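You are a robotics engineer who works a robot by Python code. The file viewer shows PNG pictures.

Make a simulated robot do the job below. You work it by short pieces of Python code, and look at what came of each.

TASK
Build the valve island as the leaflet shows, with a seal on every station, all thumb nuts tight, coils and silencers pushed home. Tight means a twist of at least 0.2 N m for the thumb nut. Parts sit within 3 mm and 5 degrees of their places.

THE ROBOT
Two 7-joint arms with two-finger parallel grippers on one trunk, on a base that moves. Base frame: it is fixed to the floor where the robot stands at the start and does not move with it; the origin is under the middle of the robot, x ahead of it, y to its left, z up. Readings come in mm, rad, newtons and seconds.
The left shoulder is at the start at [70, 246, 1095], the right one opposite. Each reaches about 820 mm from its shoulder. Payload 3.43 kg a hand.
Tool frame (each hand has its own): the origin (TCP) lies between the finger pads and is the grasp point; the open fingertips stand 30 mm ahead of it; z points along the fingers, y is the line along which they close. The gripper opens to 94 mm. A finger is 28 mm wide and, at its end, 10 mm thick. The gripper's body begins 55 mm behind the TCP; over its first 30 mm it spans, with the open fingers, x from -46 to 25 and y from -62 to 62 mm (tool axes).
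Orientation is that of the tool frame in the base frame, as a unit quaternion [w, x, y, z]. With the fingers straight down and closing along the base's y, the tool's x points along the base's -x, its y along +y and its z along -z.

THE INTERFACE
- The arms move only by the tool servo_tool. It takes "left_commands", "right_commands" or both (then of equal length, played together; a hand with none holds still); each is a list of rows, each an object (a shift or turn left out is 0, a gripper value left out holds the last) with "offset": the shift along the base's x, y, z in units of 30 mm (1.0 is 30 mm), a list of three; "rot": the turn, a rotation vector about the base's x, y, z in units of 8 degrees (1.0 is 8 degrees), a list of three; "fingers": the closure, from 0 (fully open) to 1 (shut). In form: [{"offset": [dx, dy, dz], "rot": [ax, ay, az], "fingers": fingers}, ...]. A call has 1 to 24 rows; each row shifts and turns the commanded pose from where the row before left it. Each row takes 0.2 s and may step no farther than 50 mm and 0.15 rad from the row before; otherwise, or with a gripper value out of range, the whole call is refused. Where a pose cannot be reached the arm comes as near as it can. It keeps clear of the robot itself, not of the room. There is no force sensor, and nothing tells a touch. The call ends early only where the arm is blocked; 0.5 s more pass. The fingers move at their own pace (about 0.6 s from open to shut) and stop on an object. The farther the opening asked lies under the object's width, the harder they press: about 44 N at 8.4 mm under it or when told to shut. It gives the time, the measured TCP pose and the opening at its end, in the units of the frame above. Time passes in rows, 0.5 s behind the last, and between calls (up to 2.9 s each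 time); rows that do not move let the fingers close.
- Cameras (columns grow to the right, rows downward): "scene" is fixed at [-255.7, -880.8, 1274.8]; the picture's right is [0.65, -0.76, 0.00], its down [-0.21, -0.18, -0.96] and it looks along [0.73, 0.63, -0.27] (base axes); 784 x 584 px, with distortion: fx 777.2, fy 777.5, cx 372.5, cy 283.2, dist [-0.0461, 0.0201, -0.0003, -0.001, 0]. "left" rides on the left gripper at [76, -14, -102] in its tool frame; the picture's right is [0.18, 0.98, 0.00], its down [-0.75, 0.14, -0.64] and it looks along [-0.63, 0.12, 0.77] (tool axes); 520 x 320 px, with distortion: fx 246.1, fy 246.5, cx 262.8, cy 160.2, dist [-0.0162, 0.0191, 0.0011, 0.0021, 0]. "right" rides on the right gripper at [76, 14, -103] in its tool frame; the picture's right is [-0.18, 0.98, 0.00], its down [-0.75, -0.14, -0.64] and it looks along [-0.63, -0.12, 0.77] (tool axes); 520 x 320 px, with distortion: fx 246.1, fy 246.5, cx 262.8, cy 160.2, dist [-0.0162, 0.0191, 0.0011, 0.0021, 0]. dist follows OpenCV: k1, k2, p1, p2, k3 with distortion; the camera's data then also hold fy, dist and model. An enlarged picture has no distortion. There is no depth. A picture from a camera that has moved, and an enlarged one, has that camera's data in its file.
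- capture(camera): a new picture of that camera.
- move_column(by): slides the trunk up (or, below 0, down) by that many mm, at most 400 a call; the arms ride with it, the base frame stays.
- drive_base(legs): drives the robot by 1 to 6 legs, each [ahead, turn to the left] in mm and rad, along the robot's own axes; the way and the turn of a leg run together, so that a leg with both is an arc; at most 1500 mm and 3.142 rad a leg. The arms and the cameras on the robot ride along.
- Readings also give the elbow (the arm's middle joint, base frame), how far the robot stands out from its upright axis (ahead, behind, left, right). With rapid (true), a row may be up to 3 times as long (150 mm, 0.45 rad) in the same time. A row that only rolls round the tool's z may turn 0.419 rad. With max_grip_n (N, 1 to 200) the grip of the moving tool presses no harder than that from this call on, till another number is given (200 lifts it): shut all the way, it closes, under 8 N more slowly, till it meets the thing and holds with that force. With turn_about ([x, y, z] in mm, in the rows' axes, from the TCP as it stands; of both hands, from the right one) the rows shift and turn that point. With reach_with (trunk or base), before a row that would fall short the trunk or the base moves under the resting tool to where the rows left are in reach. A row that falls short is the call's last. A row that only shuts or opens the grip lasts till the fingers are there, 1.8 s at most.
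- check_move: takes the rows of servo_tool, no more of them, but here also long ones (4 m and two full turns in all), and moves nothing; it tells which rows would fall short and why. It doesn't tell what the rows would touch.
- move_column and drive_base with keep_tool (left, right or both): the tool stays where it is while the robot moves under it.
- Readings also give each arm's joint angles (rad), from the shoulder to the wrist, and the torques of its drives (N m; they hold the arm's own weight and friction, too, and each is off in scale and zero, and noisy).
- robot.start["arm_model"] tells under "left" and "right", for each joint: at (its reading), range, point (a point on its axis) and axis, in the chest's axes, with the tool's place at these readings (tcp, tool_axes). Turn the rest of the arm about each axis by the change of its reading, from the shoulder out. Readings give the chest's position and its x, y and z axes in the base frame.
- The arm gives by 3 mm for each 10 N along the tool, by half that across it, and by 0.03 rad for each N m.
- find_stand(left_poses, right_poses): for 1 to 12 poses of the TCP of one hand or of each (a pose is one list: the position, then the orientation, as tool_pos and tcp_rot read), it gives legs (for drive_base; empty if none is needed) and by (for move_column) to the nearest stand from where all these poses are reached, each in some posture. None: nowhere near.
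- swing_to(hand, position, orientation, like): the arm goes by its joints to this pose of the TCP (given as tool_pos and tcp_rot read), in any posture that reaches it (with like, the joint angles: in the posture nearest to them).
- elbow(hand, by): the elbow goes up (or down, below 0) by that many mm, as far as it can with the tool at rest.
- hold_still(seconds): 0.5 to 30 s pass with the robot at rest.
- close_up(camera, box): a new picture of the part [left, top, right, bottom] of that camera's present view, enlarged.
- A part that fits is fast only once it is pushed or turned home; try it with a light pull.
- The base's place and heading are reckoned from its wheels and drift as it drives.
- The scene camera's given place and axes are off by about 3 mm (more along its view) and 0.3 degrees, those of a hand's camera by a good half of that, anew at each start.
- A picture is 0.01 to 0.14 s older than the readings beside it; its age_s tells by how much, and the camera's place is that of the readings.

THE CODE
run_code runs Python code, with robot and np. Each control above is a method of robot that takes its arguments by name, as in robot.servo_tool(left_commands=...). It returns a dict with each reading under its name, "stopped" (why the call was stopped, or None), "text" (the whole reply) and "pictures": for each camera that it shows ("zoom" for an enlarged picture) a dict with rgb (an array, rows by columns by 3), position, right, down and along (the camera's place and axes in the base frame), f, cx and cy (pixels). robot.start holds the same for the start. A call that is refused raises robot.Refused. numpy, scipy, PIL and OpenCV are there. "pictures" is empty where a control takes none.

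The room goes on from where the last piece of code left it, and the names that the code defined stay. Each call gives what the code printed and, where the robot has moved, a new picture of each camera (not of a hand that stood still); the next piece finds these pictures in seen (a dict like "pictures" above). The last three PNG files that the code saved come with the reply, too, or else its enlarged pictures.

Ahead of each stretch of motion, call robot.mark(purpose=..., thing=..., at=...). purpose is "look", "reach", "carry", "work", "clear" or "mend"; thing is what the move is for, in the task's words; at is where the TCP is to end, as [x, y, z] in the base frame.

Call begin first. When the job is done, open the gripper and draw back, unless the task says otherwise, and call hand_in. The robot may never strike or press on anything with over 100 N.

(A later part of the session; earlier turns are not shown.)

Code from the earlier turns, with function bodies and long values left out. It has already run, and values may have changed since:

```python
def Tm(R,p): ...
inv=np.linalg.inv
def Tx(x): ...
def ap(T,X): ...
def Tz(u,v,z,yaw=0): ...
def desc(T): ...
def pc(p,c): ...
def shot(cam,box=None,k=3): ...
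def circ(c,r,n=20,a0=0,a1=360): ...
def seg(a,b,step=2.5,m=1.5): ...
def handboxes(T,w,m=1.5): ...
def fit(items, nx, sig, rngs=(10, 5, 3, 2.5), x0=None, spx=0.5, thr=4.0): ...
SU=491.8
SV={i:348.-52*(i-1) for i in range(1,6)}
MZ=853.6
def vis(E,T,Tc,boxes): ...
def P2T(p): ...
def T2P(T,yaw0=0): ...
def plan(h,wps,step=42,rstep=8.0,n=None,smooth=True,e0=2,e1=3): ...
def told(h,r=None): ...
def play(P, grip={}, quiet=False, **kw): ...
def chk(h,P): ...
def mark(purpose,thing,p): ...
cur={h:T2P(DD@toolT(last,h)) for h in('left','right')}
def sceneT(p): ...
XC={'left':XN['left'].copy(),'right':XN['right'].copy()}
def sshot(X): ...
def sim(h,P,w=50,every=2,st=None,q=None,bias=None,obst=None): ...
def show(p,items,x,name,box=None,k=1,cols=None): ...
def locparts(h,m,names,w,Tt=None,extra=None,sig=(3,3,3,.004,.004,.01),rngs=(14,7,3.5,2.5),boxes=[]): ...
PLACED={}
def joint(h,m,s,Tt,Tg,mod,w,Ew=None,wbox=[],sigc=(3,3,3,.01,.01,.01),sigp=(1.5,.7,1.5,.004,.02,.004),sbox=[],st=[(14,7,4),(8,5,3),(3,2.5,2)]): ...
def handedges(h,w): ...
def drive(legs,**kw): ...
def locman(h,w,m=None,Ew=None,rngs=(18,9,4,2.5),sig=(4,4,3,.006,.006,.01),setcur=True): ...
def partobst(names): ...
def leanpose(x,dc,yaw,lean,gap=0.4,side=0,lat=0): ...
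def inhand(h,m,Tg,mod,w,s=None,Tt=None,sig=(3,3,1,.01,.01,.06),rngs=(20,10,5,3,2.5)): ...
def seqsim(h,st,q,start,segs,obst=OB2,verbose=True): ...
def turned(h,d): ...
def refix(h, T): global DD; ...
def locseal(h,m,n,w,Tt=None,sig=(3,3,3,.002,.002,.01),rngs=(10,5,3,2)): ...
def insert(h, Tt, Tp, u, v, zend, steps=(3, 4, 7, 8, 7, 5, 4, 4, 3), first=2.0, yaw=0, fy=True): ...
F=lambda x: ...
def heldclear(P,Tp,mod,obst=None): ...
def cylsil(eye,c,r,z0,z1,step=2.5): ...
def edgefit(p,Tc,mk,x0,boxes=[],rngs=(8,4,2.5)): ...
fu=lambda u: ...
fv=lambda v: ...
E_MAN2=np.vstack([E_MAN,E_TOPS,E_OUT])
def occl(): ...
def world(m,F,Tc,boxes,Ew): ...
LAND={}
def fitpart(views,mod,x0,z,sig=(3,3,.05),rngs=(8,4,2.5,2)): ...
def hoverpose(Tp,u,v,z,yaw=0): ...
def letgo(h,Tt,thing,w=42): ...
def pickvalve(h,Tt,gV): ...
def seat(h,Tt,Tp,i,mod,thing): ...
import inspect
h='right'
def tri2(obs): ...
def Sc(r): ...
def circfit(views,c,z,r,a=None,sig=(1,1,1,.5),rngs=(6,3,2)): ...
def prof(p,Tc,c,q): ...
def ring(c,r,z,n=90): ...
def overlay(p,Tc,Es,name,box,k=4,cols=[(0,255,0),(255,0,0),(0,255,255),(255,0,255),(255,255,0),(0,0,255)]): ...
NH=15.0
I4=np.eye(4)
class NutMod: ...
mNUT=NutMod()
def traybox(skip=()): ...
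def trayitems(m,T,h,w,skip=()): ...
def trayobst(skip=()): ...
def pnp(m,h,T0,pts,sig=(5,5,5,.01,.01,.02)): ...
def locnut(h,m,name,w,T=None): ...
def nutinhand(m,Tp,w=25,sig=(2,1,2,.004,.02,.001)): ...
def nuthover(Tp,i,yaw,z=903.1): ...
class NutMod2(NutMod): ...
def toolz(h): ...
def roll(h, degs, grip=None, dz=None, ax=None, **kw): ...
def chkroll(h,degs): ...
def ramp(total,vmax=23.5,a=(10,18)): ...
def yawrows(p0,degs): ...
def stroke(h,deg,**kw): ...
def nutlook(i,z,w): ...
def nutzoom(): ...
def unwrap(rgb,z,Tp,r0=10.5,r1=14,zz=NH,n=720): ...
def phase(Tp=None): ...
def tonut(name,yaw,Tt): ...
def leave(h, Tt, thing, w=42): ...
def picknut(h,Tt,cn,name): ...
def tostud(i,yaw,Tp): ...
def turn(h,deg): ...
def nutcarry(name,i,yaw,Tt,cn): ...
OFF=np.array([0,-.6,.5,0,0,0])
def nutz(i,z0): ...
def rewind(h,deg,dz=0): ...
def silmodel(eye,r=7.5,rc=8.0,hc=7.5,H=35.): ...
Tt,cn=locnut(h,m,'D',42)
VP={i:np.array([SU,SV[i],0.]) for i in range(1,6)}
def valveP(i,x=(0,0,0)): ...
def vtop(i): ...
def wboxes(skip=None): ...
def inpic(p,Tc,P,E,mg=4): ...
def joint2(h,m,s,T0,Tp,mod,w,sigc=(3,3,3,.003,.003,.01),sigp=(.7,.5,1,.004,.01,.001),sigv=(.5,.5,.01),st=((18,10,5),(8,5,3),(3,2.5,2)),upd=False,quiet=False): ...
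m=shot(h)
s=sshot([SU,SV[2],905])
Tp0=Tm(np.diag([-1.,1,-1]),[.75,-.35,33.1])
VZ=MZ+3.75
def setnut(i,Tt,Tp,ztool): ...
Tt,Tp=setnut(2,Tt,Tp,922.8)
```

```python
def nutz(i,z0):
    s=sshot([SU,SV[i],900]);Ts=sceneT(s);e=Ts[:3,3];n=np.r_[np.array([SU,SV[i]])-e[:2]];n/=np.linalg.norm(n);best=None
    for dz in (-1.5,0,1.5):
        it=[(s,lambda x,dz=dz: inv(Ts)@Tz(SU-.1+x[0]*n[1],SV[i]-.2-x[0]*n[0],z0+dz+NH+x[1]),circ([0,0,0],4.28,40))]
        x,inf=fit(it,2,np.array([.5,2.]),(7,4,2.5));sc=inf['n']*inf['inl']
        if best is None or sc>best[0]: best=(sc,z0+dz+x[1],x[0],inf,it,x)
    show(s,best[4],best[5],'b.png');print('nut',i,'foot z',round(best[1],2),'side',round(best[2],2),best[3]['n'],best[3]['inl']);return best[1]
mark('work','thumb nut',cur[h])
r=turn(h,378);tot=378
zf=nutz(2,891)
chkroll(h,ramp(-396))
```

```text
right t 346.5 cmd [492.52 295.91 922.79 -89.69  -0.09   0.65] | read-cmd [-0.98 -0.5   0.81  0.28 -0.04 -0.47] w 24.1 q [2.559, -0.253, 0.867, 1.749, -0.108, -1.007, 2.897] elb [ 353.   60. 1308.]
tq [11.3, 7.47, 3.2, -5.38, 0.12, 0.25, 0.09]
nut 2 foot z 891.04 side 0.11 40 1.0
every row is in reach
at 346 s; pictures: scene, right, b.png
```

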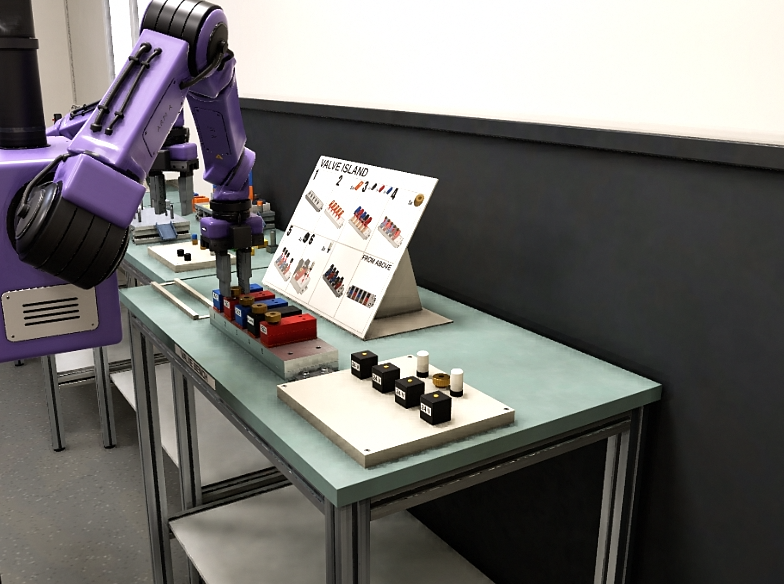

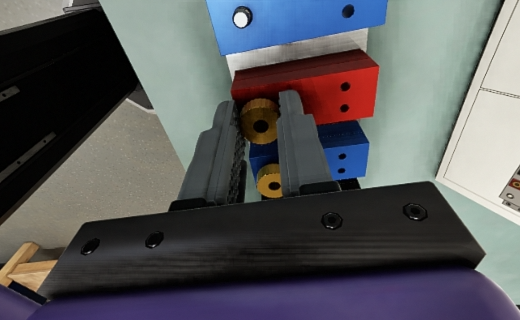

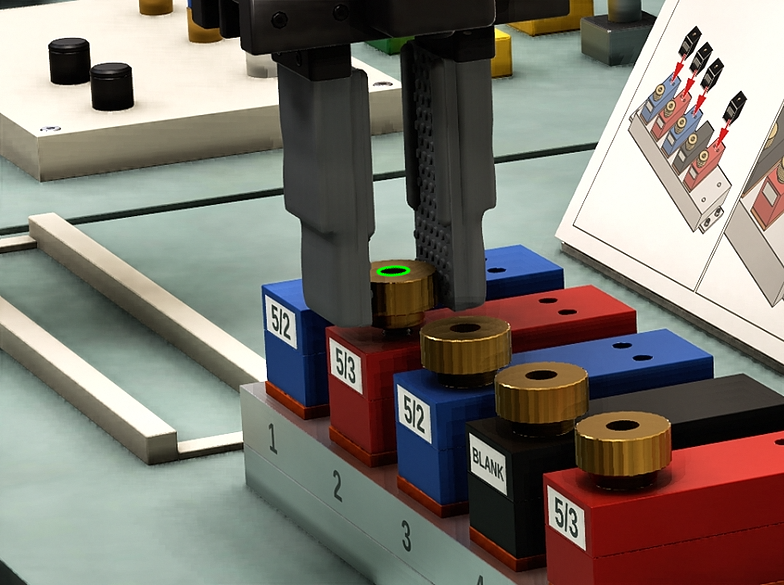

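```python
for k,(b,d) in enumerate(((397,393),(393,393),(393,394))):
    r=rewind(h,b,-.5 if k==0 else 0);assert not r['stopped'] and r[h+'_elbow'][2]>975
    chkroll(h,ramp(d))
    r=stroke(h,d);tot+=d;assert not r['stopped'] and 22<r[h+'_grip_width']<25
    if r[h+'_joint torques'][6]>0.2: break
print(tot);nutz(2,887.4)
```

```text
right t 352.1 cmd [492.52 295.91 922.29 307.31  -0.09   0.65] | read-cmd [-1.77 -0.32 -1.79  0.56 -0.38 -0.33] w 35.8 q [1.223, 0.038, 1.909, 1.754, -0.876, -2.508, -2.824] elb [ 460.  -20. 1000.]
tq [14.82, -2.23, 8.57, 1.82, 0.07, 0.25, 0.03]
every row is in reach
right t 357.0 cmd [492.52 295.91 922.29 -85.69  -0.09   0.65] | read-cmd [-0.79 -1.8  -0.99  0.45 -0.32 -0.69] w 23.2 q [2.546, -0.243, 0.873, 1.758, -0.14, -0.995, 2.84] elb [ 355.   58. 1306.]
tq [12.2, 8.32, 5.37, -7.44, 0.58, 0.61, 0.08]
right t 361.8 cmd [492.52 295.91 922.29 307.31  -0.09   0.65] | read-cmd [-1.66 -1.34 -2.99  0.72 -0.19 -0.46] w 36.3 q [1.218, 0.038, 1.913, 1.754, -0.876, -2.517, -2.822] elb [457. -21. 998.]
tq [14.84, -3.18, 8.63, 1.35, 0.04, 0.19, -0.01]
every row is in reach
right t 366.7 cmd [492.52 295.91 922.29 -85.69  -0.09   0.65] | read-cmd [-1.42 -1.79 -3.99  0.45 -0.39 -0.6 ] w 23.1 q [2.541, -0.241, 0.874, 1.758, -0.147, -0.993, 2.845] elb [ 357.   57. 1308.]
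tq [14.19, 10.06, 4.94, -8.35, 0.44, -0.03, 0.13]
right t 371.5 cmd [492.52 295.91 922.29 307.31  -0.09   0.65] | read-cmd [-3.75 -1.35 -1.79  0.82 -0.35 -0.49] w 36.2 q [1.21, 0.035, 1.916, 1.754, -0.881, -2.522, -2.82] elb [456. -20. 998.]
tq [14.27, -3.47, 8.97, 1.39, 0.06, 0.12, 0.02]
every row is in reach
right t 376.5 cmd [492.52 295.91 922.29 -86.69  -0.09   0.65] | read-cmd [-1.92 -0.16 -2.19  1.04 -0.48 -0.67] w 23.4 q [2.548, -0.244, 0.871, 1.759, -0.138, -0.988, 2.843] elb [ 353.   57. 1308.]
tq [13.99, 10.05, 2.78, -7.54, 0.22, -0.36, 0.47]
1558
nut 2 foot z 887.21 side 0.09 40 1.0
at 376 s; pictures: scene, right, b.png
```

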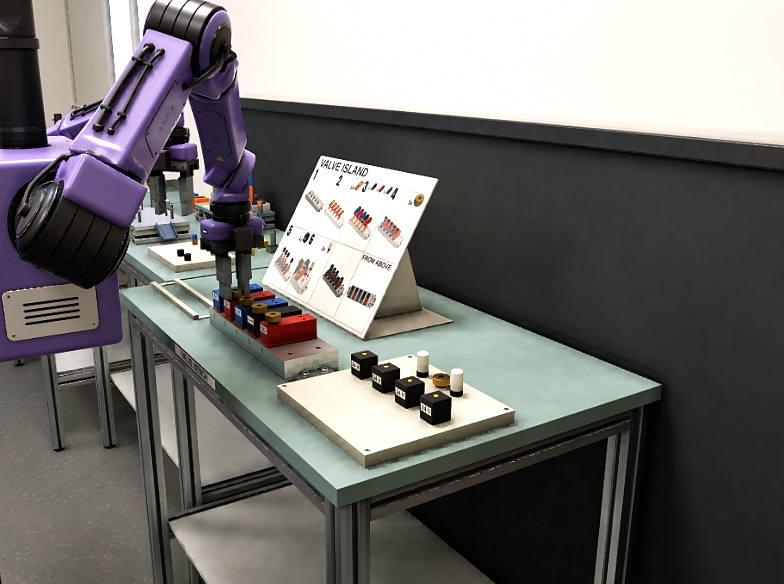

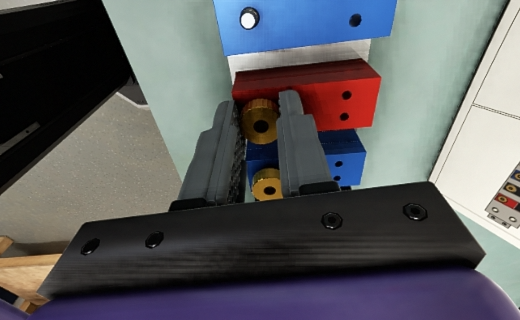

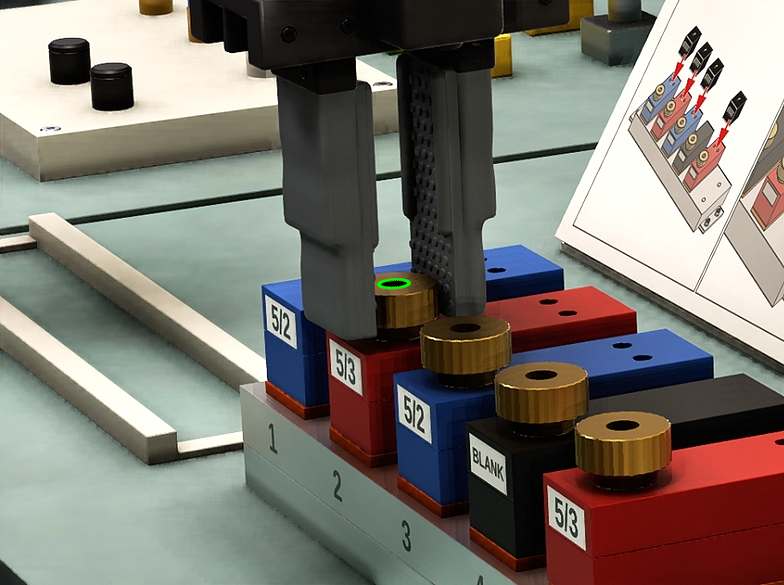

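```python
def nutlook(i,z,w):
    m=shot(h);s=sshot([SU,SV[i],905]);T0=P2T(told(h)+OFF)
    return joint2(h,m,s,T0,inv(T0)@Tz(SU,SV[i],z),mNUT,w,sigc=(2,2,3,.006,.006,.01),sigp=(2,2,2,.01,.01,.001),upd=True)
OFF=np.array([1.,0,1.,0,0,0])
Tt,Tp2=nutlook(2,887.25,24)
PLACED['n2']=(mNUT,Tz(SU,SV[2],887.3));LAND['n2']=(Tz(SU-.1,SV[2]-.1,887.3),circ([SU-.1,SV[2]-.1,887.25+NH],4.28,24))
gN,c,wps=tonut('E',90,Tt);wps[-2]=gN+[-2,6,54,-8,0,0]
sv=cur[h].copy();cur[h]=c.copy();P=plan(h,wps,rstep=8.4);print(np.round(P[-6:],1));sim(h,np.r_[P[-6:],[gN]],42,every=1,obst=trayobst('E'));chk(h,P);cur[h]=sv
```

```text
tool [491.85 295.04 920.82 -85.59  -0.78  -0.23] vs told [ 1.25 -0.71  0.72  0.07 -0.21 -0.22]
in hand [  0.09  -0.32  33.6  178.96  -0.01  94.34] {'n': 520, 'of': 538, 'med': 0.23, 'inl': 0.91, 'sd': array([0.05, 0.04, 0.06])}
valves [[492.24, 347.3, 0.33], [491.96, 295.29, -0.38], [491.76, 243.43, -0.61], [491.34, 191.68, -0.02], [491.33, 139.41, -0.66]]
PART [491.63 295.57 887.22  -0.24  -0.16   0.07]
[[ 616.2  -61.2  943.3   57.4    0.     0. ]
 [ 622.4  -78.9  938.9   65.6    0.     0. ]
 [ 627.4  -93.4  933.6   73.8    0.     0. ]
 [ 631.  -103.8  927.3   81.9    0.     0. ]
 [ 632.5 -108.2  907.5   87.3    0.     0. ]
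 [ 633.  -109.9  894.2   90.     0.     0. ]]
0 [616. -61. 943.  57.   0.   0.] [ 2.62  0.33  0.18  1.8  -0.19 -1.07 -0.45] 0.0 elb [ 341. -121. 1316.] [(35.6, 'fingers', 's1')]
1 [622. -79. 939.  66.   0.   0.] [ 2.6   0.35  0.16  1.76 -0.19 -1.08 -0.63] 0.0 elb [ 344. -128. 1311.] [(31.9, 'fingers', 's1'), (38.1, 'fingers', 'c2')]
2 [627. -93. 934.  74.   0.   0.] [ 2.58  0.37  0.14  1.73 -0.2  -1.08 -0.81] 0.0 elb [ 348. -133. 1306.] [(29.3, 'fingers', 's1'), (35.5, 'fingers', 's2'), (36.2, 'fingers', 'c2')]
3 [ 631. -104.  927.   82.    0.    0.] [ 2.56  0.38  0.12  1.71 -0.2  -1.07 -0.98] 0.0 elb [ 352. -136. 1301.] [(27.2, 'fingers', 's2'), (27.6, 'fingers', 's1'), (33.4, 'fingers', 'c3'), (35.4, 'fingers', 'c2')]
4 [ 632. -108.  907.   87.    0.    0.] [ 2.52  0.38  0.11  1.7  -0.22 -1.02 -1.09] 0.0 elb [ 361. -138. 1293.] [(18.7, 'fingers', 's2'), (24.6, 'fingers', 's1'), (24.7, 'fingers', 'c3'), (26.1, 'fingers', 'c2')]
5 [ 633. -110.  894.   90.    0.    0.] [ 2.48  0.38  0.11  1.7  -0.24 -0.99 -1.15] 0.0 elb [ 367. -138. 1287.] [(17.9, 'fingers', 's2'), (24.2, 'fingers', 'tray'), (25.4, 'fingers', 'c3'), (26.1, 'fingers', 'c2')]
6 [ 633. -110.  873.   90.    0.    0.] [ 2.44  0.37  0.11  1.69 -0.26 -0.93 -1.16] 0.0 elb [ 376. -137. 1278.] [(3.2, 'fingers', 'tray'), (17.2, 'fingers', 's2'), (20.4, 'fingers', 'c3'), (21.0, 'fingers', 'c2')]
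right 23 every row is in reach
at 376 s; pictures: scene, a.png, b.png
```

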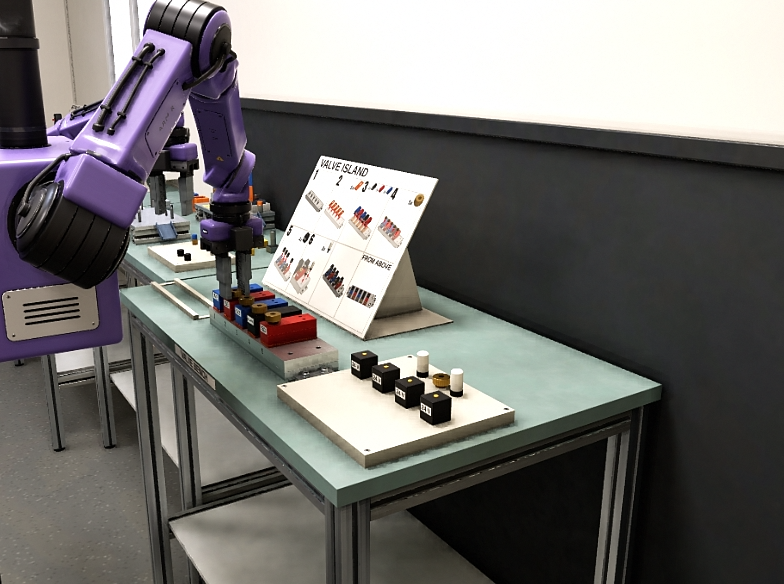

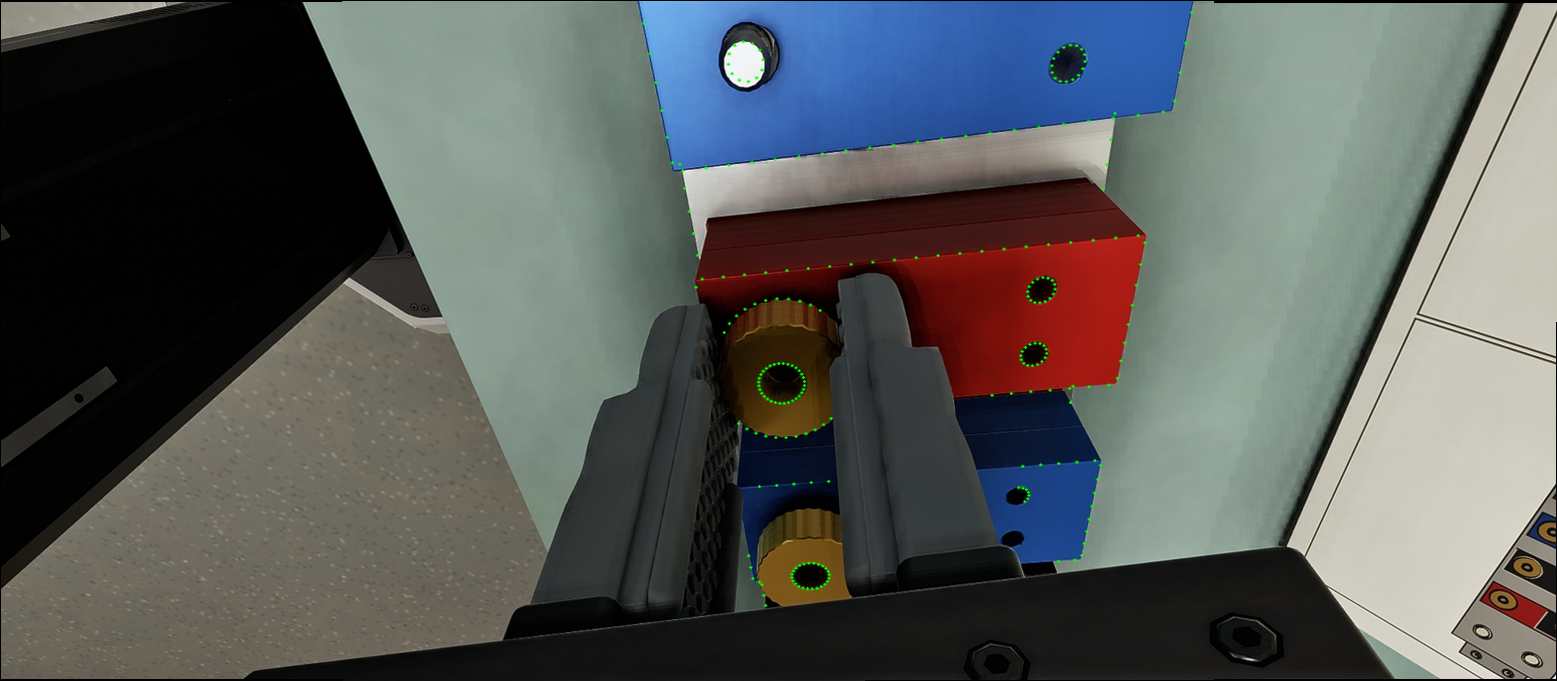

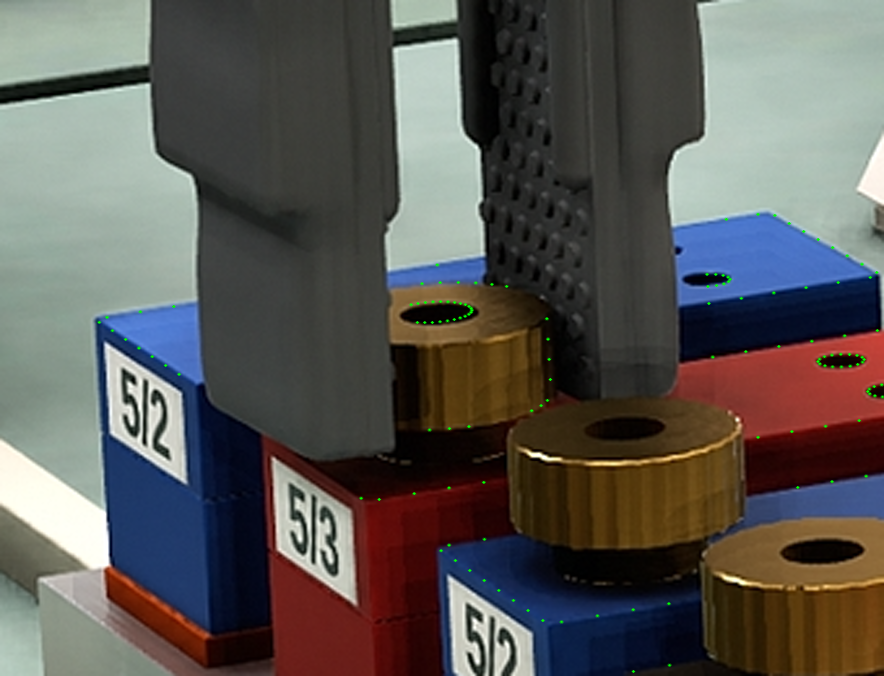

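```python
leave(h,Tt,'thumb nut');cur[h][4]=-.45
P=plan(h,wps,rstep=8.4);print(len(P))
mark('reach','thumb nut',gN)
r=play({h:P})
m=shot(h);Tt,cn=locnut(h,m,'E',42)
```

```text
23
right t 382.3 cmd [ 633.  -109.9  894.2   90.     0.     0. ] | read-cmd [-1.02 -0.34  1.2   0.42 -0.    0.  ] w 42.7 q [1.951, 1.011, 1.075, 1.696, -0.894, -1.655, -0.504] elb [ 341. -264. 1144.]
tool [ 630.12 -110.92  896.45   90.34    0.32    0.5 ] d [-2.88 -1.02  2.25  0.34  0.32  0.5 ] {'n': 131, 'of': 235, 'med': 0.34, 'inl': 0.77, 'sd': array([0.05, 0.04, 0.07, 0.  , 0.  , 0.  ])}
nut [ 632.98 -109.91] [-0.02 -0.01] {'n': 74, 'of': 74, 'med': 0.18, 'inl': 0.89, 'sd': array([0.02, 0.02])}
at 382 s; pictures: scene, right, a.png
```

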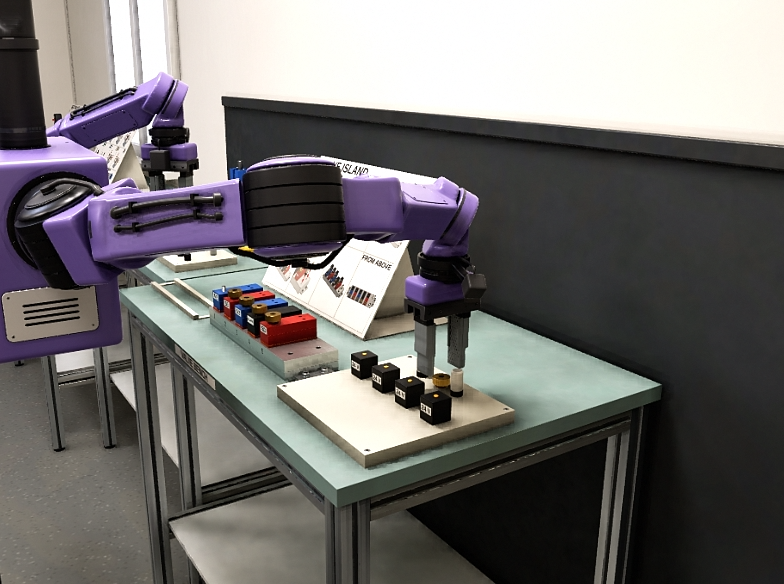

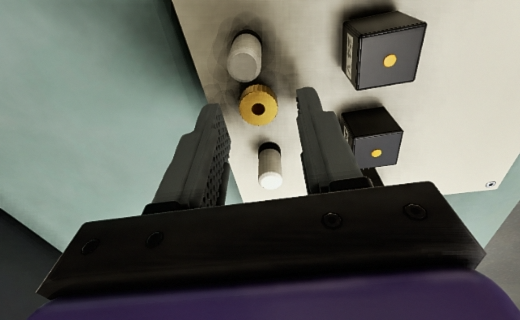

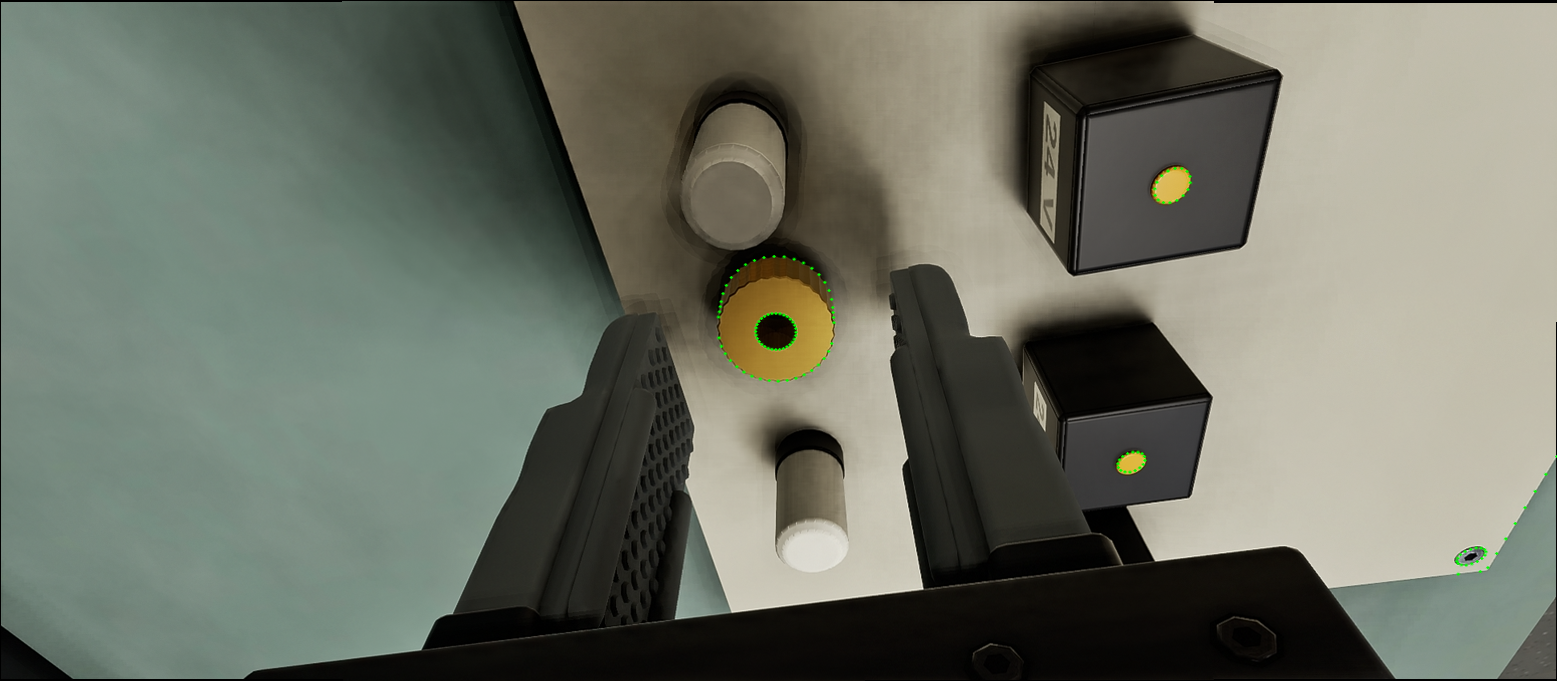

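```python
mE1=m;TtE1=Tt.copy()
def nutcarry(name,i,yaw,Tt,cn):
    g=picknut(h,Tt,cn,name)
    m=shot(h);Tp=nutinhand(m,Tm(np.diag([-1.,1,-1]),[0,-.3,33.5]),sig=(1.5,.5,.7,.002,.005,.001));Tp=Tm(np.diag([-1.,1,-1]),Tp[:3,3])
    assert abs(Tp[0,3])<2.5
    hp,P=tostud(i,yaw,Tp);print(len(P));sim(h,P,25,every=3,obst=trayobst());chk(h,P)
    mark('carry','thumb nut',hp-[0,0,12,0,0,0])
    r=play({h:P});print(r[h+'_joint torques'])
    m=shot(h);s=sshot([SU,SV[i],905])
    return joint2(h,m,s,P2T(told(h)+OFF),Tp,mNUT,24)
Tt,Tp=nutcarry('E',1,250,Tt,cn)
```

```text
right t 384.0 cmd [ 632.79 -110.03  873.2    90.34    0.32    0.5 ] | read-cmd [ 1.69  1.19 -2.2   0.08 -0.32 -0.5 ] w 23.3 q [1.909, 0.997, 1.059, 1.682, -0.941, -1.588, -0.529] elb [ 345. -264. 1137.]
in hand [   0.31   -0.34   32.02  180.     -0.31 -180.  ] {'n': 58, 'of': 60, 'med': 0.21, 'inl': 0.91, 'sd': array([0.14, 0.04, 0.2 , 0.  , 0.  , 0.  ])}
21
0 [ 633. -110.  894.   93.    0.    0.] [ 1.95  1.02  1.07  1.7  -0.9  -1.64 -0.57] 0.0 elb [ 339. -266. 1143.] [(12.7, 'fingers', 's2'), (23.1, 'fingers', 's1'), (23.4, 'fingers', 'tray'), (33.9, 'fingers', 'c2')]
3 [625. -85. 938. 118.   0.   0.] [ 2.03  0.99  1.1   1.74 -0.8  -1.74 -0.89] 0.0 elb [ 339. -262. 1159.] [(30.6, 'fingers', 's1')]
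6 [597.   6. 951. 143.   0.   0.] [ 2.04  0.86  1.16  1.87 -0.76 -1.73 -1.07] 0.0 elb [ 366. -236. 1175.] []
9 [565. 110. 955. 168.   0.   0.] [ 2.02  0.62  1.24  1.91 -0.74 -1.69 -1.26] 0.0 elb [ 406. -182. 1191.] [(37.0, 'fingers', 'valves')]
12 [537. 201. 955. 192.   0.   0.] [ 1.98  0.37  1.32  1.84 -0.72 -1.66 -1.51] 0.0 elb [ 437. -116. 1197.] [(25.6, 'fingers', 'studs'), (36.6, 'fingers', 'valves')]
15 [510. 290. 953. 217.   0.   0.] [ 1.96  0.1   1.38  1.69 -0.7  -1.65 -1.81] 0.0 elb [ 453.  -37. 1195.] [(19.7, 'fingers', 'studs'), (34.7, 'fingers', 'valves')]
18 [494. 342. 948. 242.   0.   0.] [ 1.94 -0.07  1.4   1.56 -0.7  -1.66 -2.19] 0.0 elb [ 453.   12. 1189.] [(15.1, 'fingers', 'studs'), (30.1, 'fingers', 'valves')]
20 [492. 348. 935. 250.   0.   0.] [ 1.91 -0.1   1.39  1.55 -0.73 -1.64 -2.33] 0.0 elb [ 454.   19. 1182.] [(2.1, 'fingers', 'studs'), (17.1, 'fingers', 'valves')]
right 21 every row is in reach
right t 388.8 cmd [492.01 347.59 935.12 250.     0.     0.  ] | read-cmd [-1.27  1.45 -2.32  0.07 -0.21 -0.36] w 23.3 q [1.66, -0.077, 1.592, 1.555, -0.862, -1.934, -2.147] elb [ 467.   13. 1115.]
[14.5, 1.29, 9.45, -1.69, 0.03, 0.13, 0.04]
tool [493.29 348.78 935.13 249.83  -0.02  -0.16] vs told [ 2.55 -0.25  2.33 -0.24  0.19  0.2 ]
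in hand [  -0.3    -0.37   32.53 -179.9     0.66 -180.  ] {'n': 600, 'of': 615, 'med': 0.28, 'inl': 0.91, 'sd': array([0.08, 0.07, 0.09])}
valves [[492.18, 347.76, 0.09], [491.84, 295.5, -0.38], [491.48, 243.44, -0.62], [489.09, 191.69, 0.08], [488.96, 139.74, -0.93]]
PART [ 492.93  348.61  902.6     0.26   -0.64 -110.18]
at 389 s; pictures: scene, right, a.png, b.png
```

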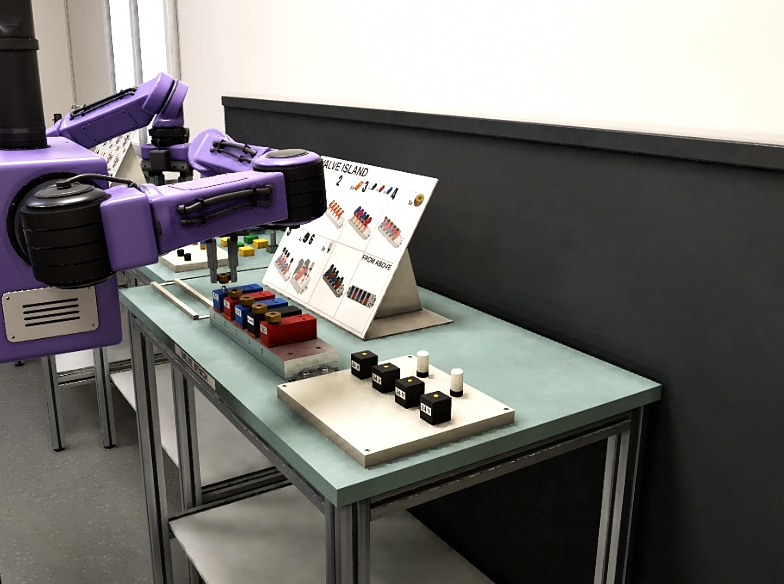

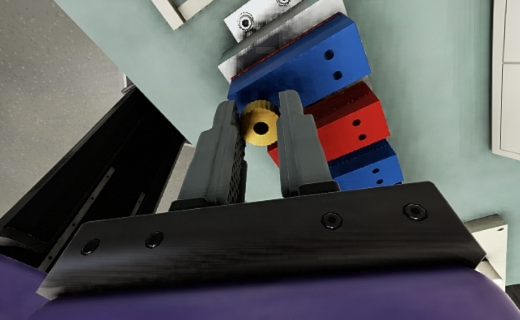

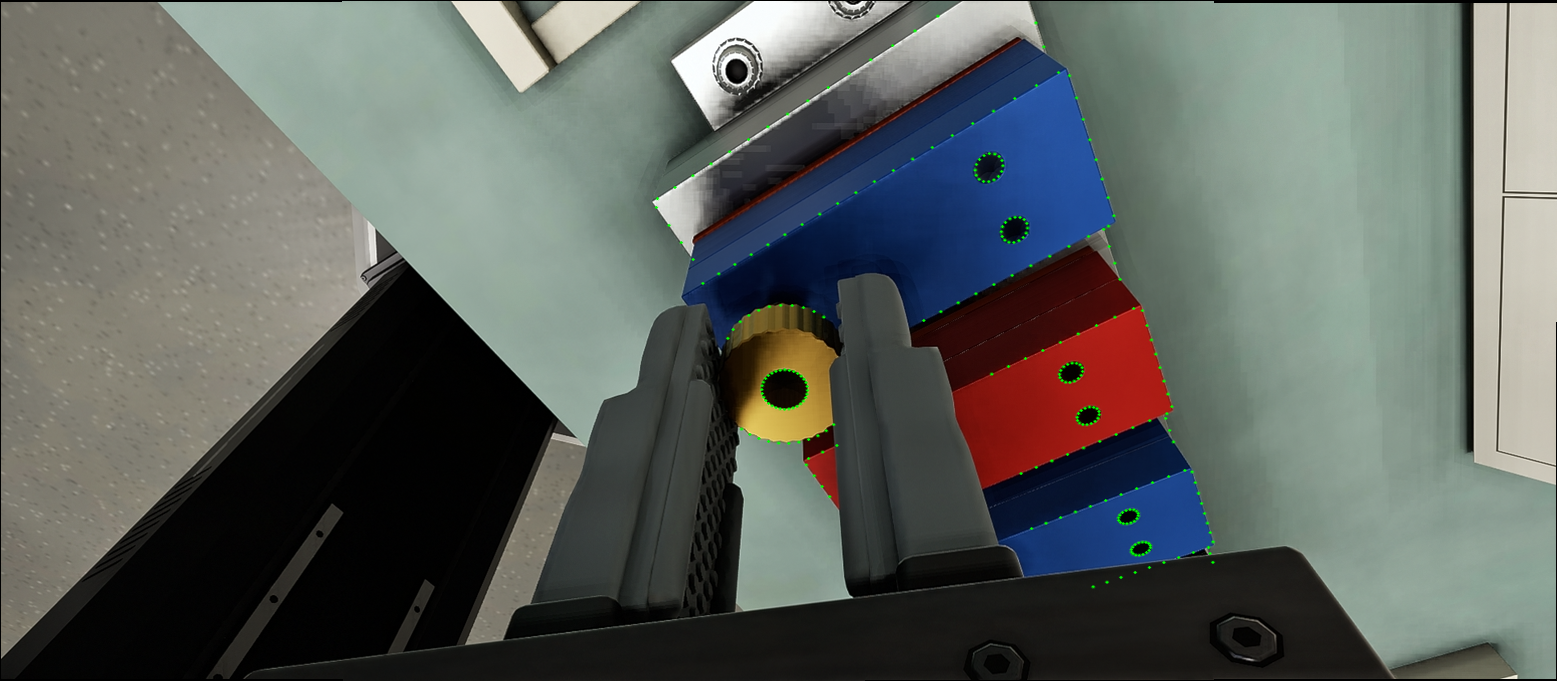

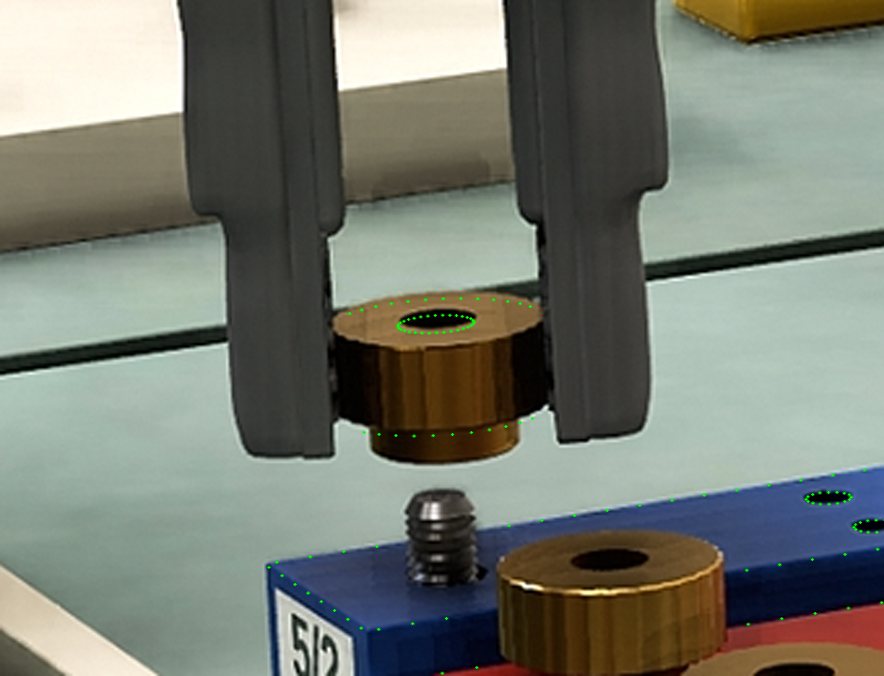

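```python
m=shot(h);s=sshot([SU,SV[1],905])
Tt,Tp=joint2(h,m,s,Tt,Tm(np.diag([-1.,1,-1]),[.1,-.37,31.8]),mNUT,24,sigv=(.2,.2,.004),st=((8,5,3),(6,4,3),(3,2.5,2)))
assert np.hypot(*((Tt@Tp)[:2,3]-[492.9,348.6]))<1.0
Tt,Tp=setnut(1,Tt,Tp,922.2)
chkroll(h,ramp(312))
```

```text
tool [493.37 348.78 935.17 249.83   0.    -0.1 ] vs told [ 2.63 -0.26  2.37 -0.24  0.21  0.25]
in hand [  -0.33   -0.37   32.56 -179.89    0.68 -180.  ] {'n': 602, 'of': 614, 'med': 0.27, 'inl': 0.91, 'sd': array([0.08, 0.07, 0.09])}
valves [[492.2, 347.73, 0.14], [491.86, 295.45, -0.33], [491.5, 243.43, -0.59], [491.73, 191.69, 0.09], [491.28, 139.62, -0.65]]
PART [ 492.96  348.58  902.6     0.22   -0.68 -110.18]
right t 390.4 cmd [492.11 348.1  922.2  249.83   0.    -0.1 ] | read-cmd [-1.14 -0.15  1.3   0.24 -0.16 -0.1 ] w 23.3 q [1.607, -0.073, 1.592, 1.562, -0.909, -1.937, -2.142] elb [ 469.   13. 1106.]
[13.76, 2.55, 6.69, -1.56, -0.69, -0.23, -0.02]
tool [492.02 348.05 924.82 249.82   0.03   0.06] vs told [ 1.05  0.09  1.32 -0.25  0.18  0.26]
in hand [  -0.32   -0.38   32.56 -180.      0.81 -180.  ] {'n': 567, 'of': 591, 'med': 0.27, 'inl': 0.92, 'sd': array([0.08, 0.06, 0.08])}
valves [[492.16, 347.71, 0.14], [491.81, 295.44, -0.36], [491.47, 243.42, -0.61], [491.76, 191.69, 0.07], [491.29, 139.63, -0.65]]
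PART [ 491.51  347.87  892.25   -0.05   -0.84 -110.18]
every row is in reach
at 390 s; pictures: scene, right, a.png, b.png
```

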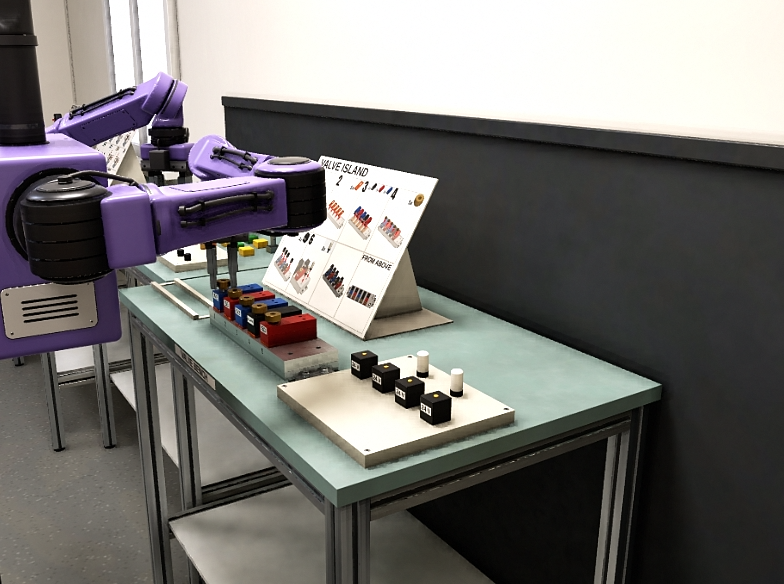

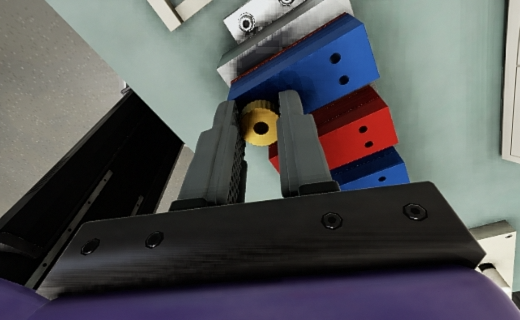

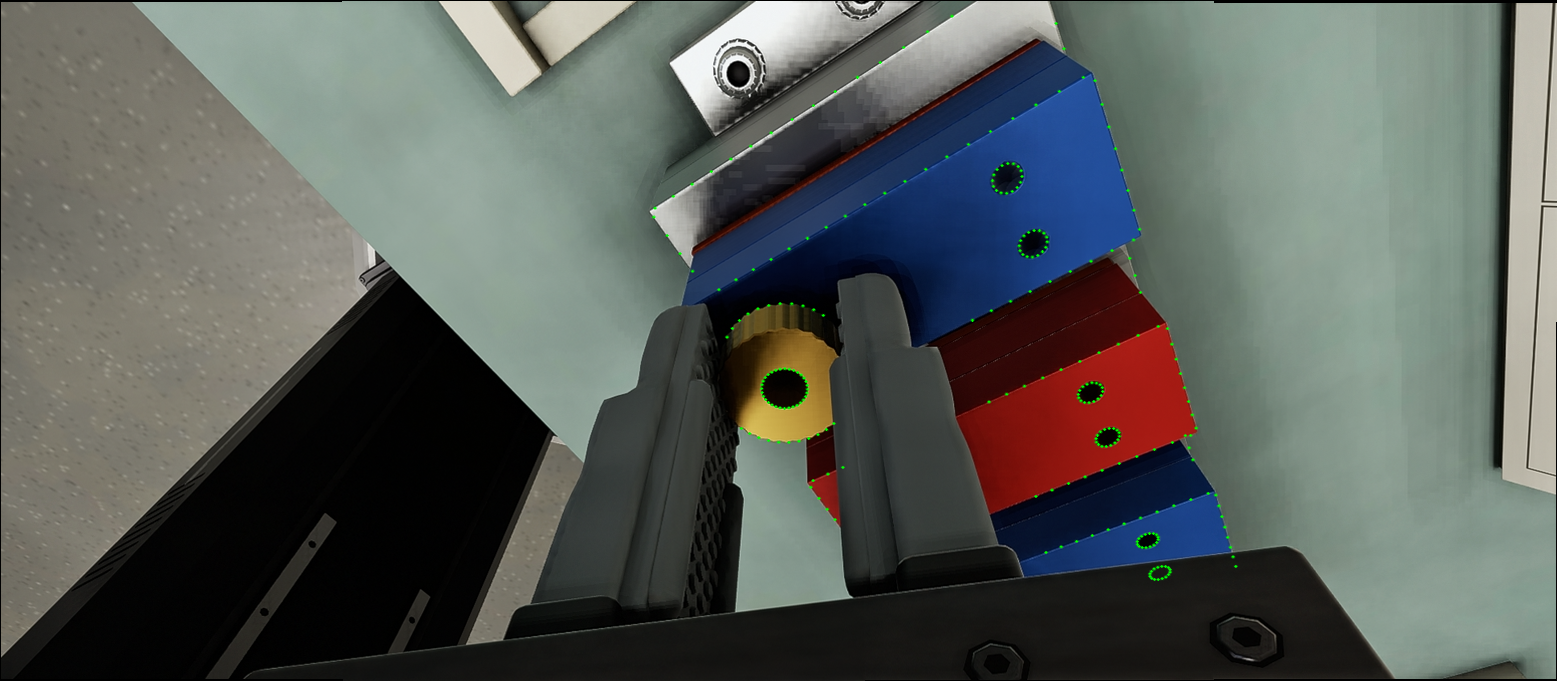

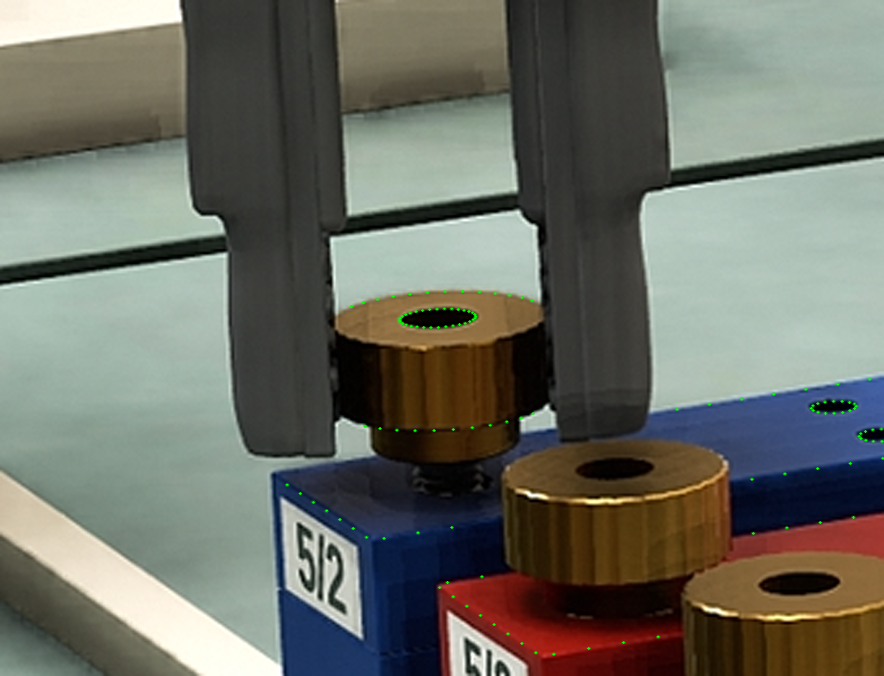

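```python
mark('work','thumb nut',cur[h])
r=turn(h,314);tot=314
Tt,Tp2=nutlook(1,891.2,24)
chkroll(h,ramp(-314))
```

```text
right t 394.0 cmd [492.11 348.1  922.2  -64.17   0.    -0.1 ] | read-cmd [-1.08 -0.34  1.    0.35 -0.13 -0.39] w 23.3 q [2.335, -0.276, 1.019, 1.567, -0.34, -1.173, 2.728] elb [ 392.   71. 1272.]
tq [12.49, 8.14, 2.39, -6.21, -0.7, -0.13, 0.06]
tool [491.68 348.53 922.99 -63.86   0.48  -0.25] vs told [ 0.65  0.76 -0.21 -0.04  0.61  0.25]
in hand [  0.28  -0.45  31.85 179.79  -0.51 116.18] {'n': 414, 'of': 434, 'med': 0.18, 'inl': 0.95, 'sd': array([0.09, 0.12, 0.1 ])}
valves [[492.15, 347.98, 0.07], [491.73, 295.33, -0.53], [491.44, 243.31, -0.49], [489.1, 191.85, -0.11], [488.94, 139.65, -0.87]]
PART [491.4  348.4  891.14  -0.53   0.08  -0.04]
every row is in reach
at 394 s; pictures: scene, right, a.png, b.png
```

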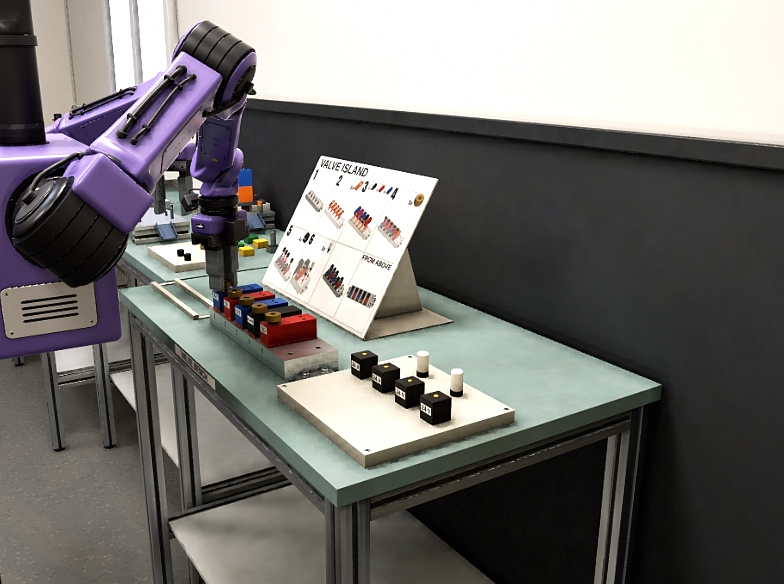

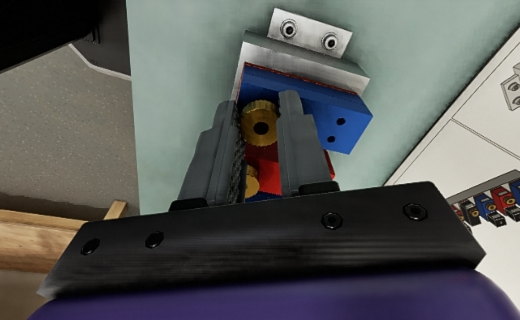

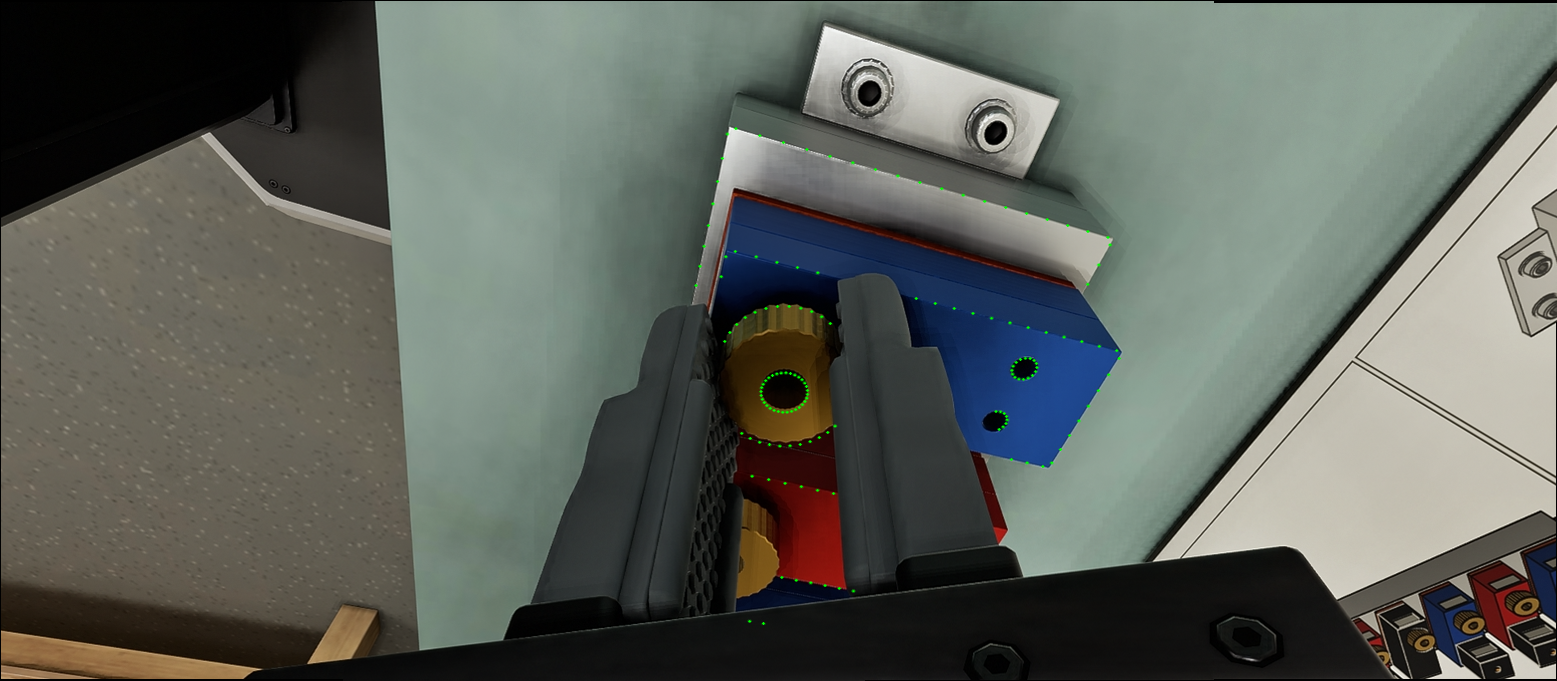

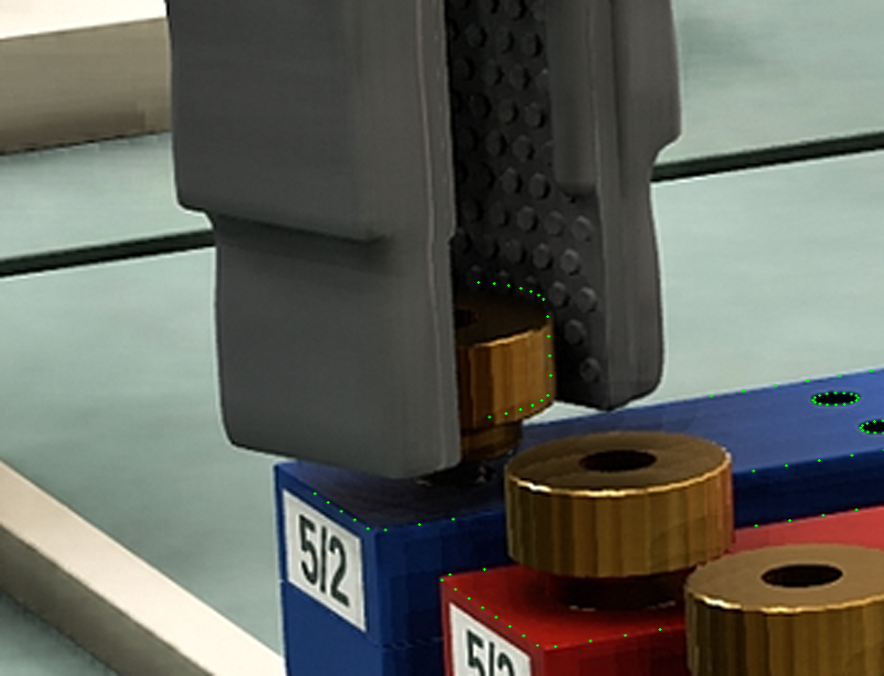

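```python
VP[4]=np.array([491.7,191.7,0.]);VP[5]=np.array([491.3,139.6,-.65])
for k,(b,d) in enumerate(((314,314),(314,314),(314,314),(314,304))):
    r=rewind(h,b);assert not r['stopped']
    if k==0: nutz(1,891.2)
    r=stroke(h,d);tot+=d;assert not r['stopped'] and 22<r[h+'_grip_width']<25
    if r[h+'_joint torques'][6]>0.2: break
print(tot)
```

```text
right t 397.8 cmd [492.11 348.1  922.2  249.83   0.    -0.1 ] | read-cmd [-0.89 -1.96 -2.1   0.6   0.1  -0.1 ] w 36.5 q [1.311, -0.117, 1.829, 1.562, -0.976, -2.346, -1.937] elb [ 463.   21. 1026.]
tq [14.25, -3.1, 9.31, 1.72, -0.08, 0.15, 0.04]
nut 1 foot z 891.2 side -0.04 40 0.75
right t 401.8 cmd [492.11 348.1  922.2  -64.17   0.    -0.1 ] | read-cmd [-1.89  0.25 -3.5   0.44 -0.24  0.  ] w 23.5 q [2.33, -0.278, 1.016, 1.567, -0.342, -1.166, 2.724] elb [ 394.   71. 1266.]
tq [15.15, 10.02, 3.61, -8.24, -0.91, -0.18, 0.04]
right t 405.8 cmd [492.11 348.1  922.2  249.83   0.    -0.1 ] | read-cmd [ 0.5  -0.69 -1.8   0.24 -0.11  0.05] w 35.4 q [1.293, -0.117, 1.836, 1.562, -0.988, -2.354, -1.93] elb [ 462.   23. 1026.]
tq [14.93, -2.92, 8.72, 2.12, 0.07, 0.12, -0.03]
right t 409.8 cmd [492.11 348.1  922.2  -64.17   0.    -0.1 ] | read-cmd [-0.88  0.04 -3.    0.35 -0.39 -0.17] w 23.4 q [2.321, -0.271, 1.023, 1.573, -0.36, -1.166, 2.737] elb [ 393.   66. 1272.]
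tq [13.45, 8.51, 4.14, -7.06, -0.38, 0.15, 0.1]
right t 413.9 cmd [492.11 348.1  922.2  249.83   0.    -0.1 ] | read-cmd [ 0.11 -1.13 -1.3   0.5  -0.   -0.15] w 36.4 q [1.299, -0.117, 1.829, 1.56, -0.988, -2.347, -1.937] elb [ 458.   25. 1028.]
tq [14.27, -3.52, 9.25, 1.38, -0.08, 0.13, 0.01]
right t 417.9 cmd [492.11 348.1  922.2  -64.17   0.    -0.1 ] | read-cmd [-1.03 -1.16 -3.    0.44 -0.3  -0.24] w 23.4 q [2.321, -0.274, 1.023, 1.569, -0.358, -1.169, 2.737] elb [ 394.   66. 1265.]
tq [14.67, 9.28, 5.4, -8.25, -0.49, 0.37, 0.03]
right t 422.0 cmd [492.11 348.1  922.2  249.83   0.    -0.1 ] | read-cmd [ 0.27 -0.97 -2.5   0.5  -0.05 -0.31] w 36.4 q [1.302, -0.119, 1.833, 1.564, -0.983, -2.351, -1.929] elb [ 459.   26. 1021.]
tq [14.54, -3.29, 8.98, 1.84, -0.1, 0.18, 0.05]
right t 426.1 cmd [492.11 348.1  922.2  -54.17   0.    -0.1 ] | read-cmd [-0.92 -1.86 -2.6   1.22 -0.16  0.08] w 23.5 q [2.272, -0.248, 1.056, 1.562, -0.41, -1.218, 2.599] elb [ 403.   61. 1261.]
tq [14.89, 8.4, 6.65, -8.97, -0.13, 1.25, 0.49]
1560
at 426 s; pictures: scene, right, b.png
```

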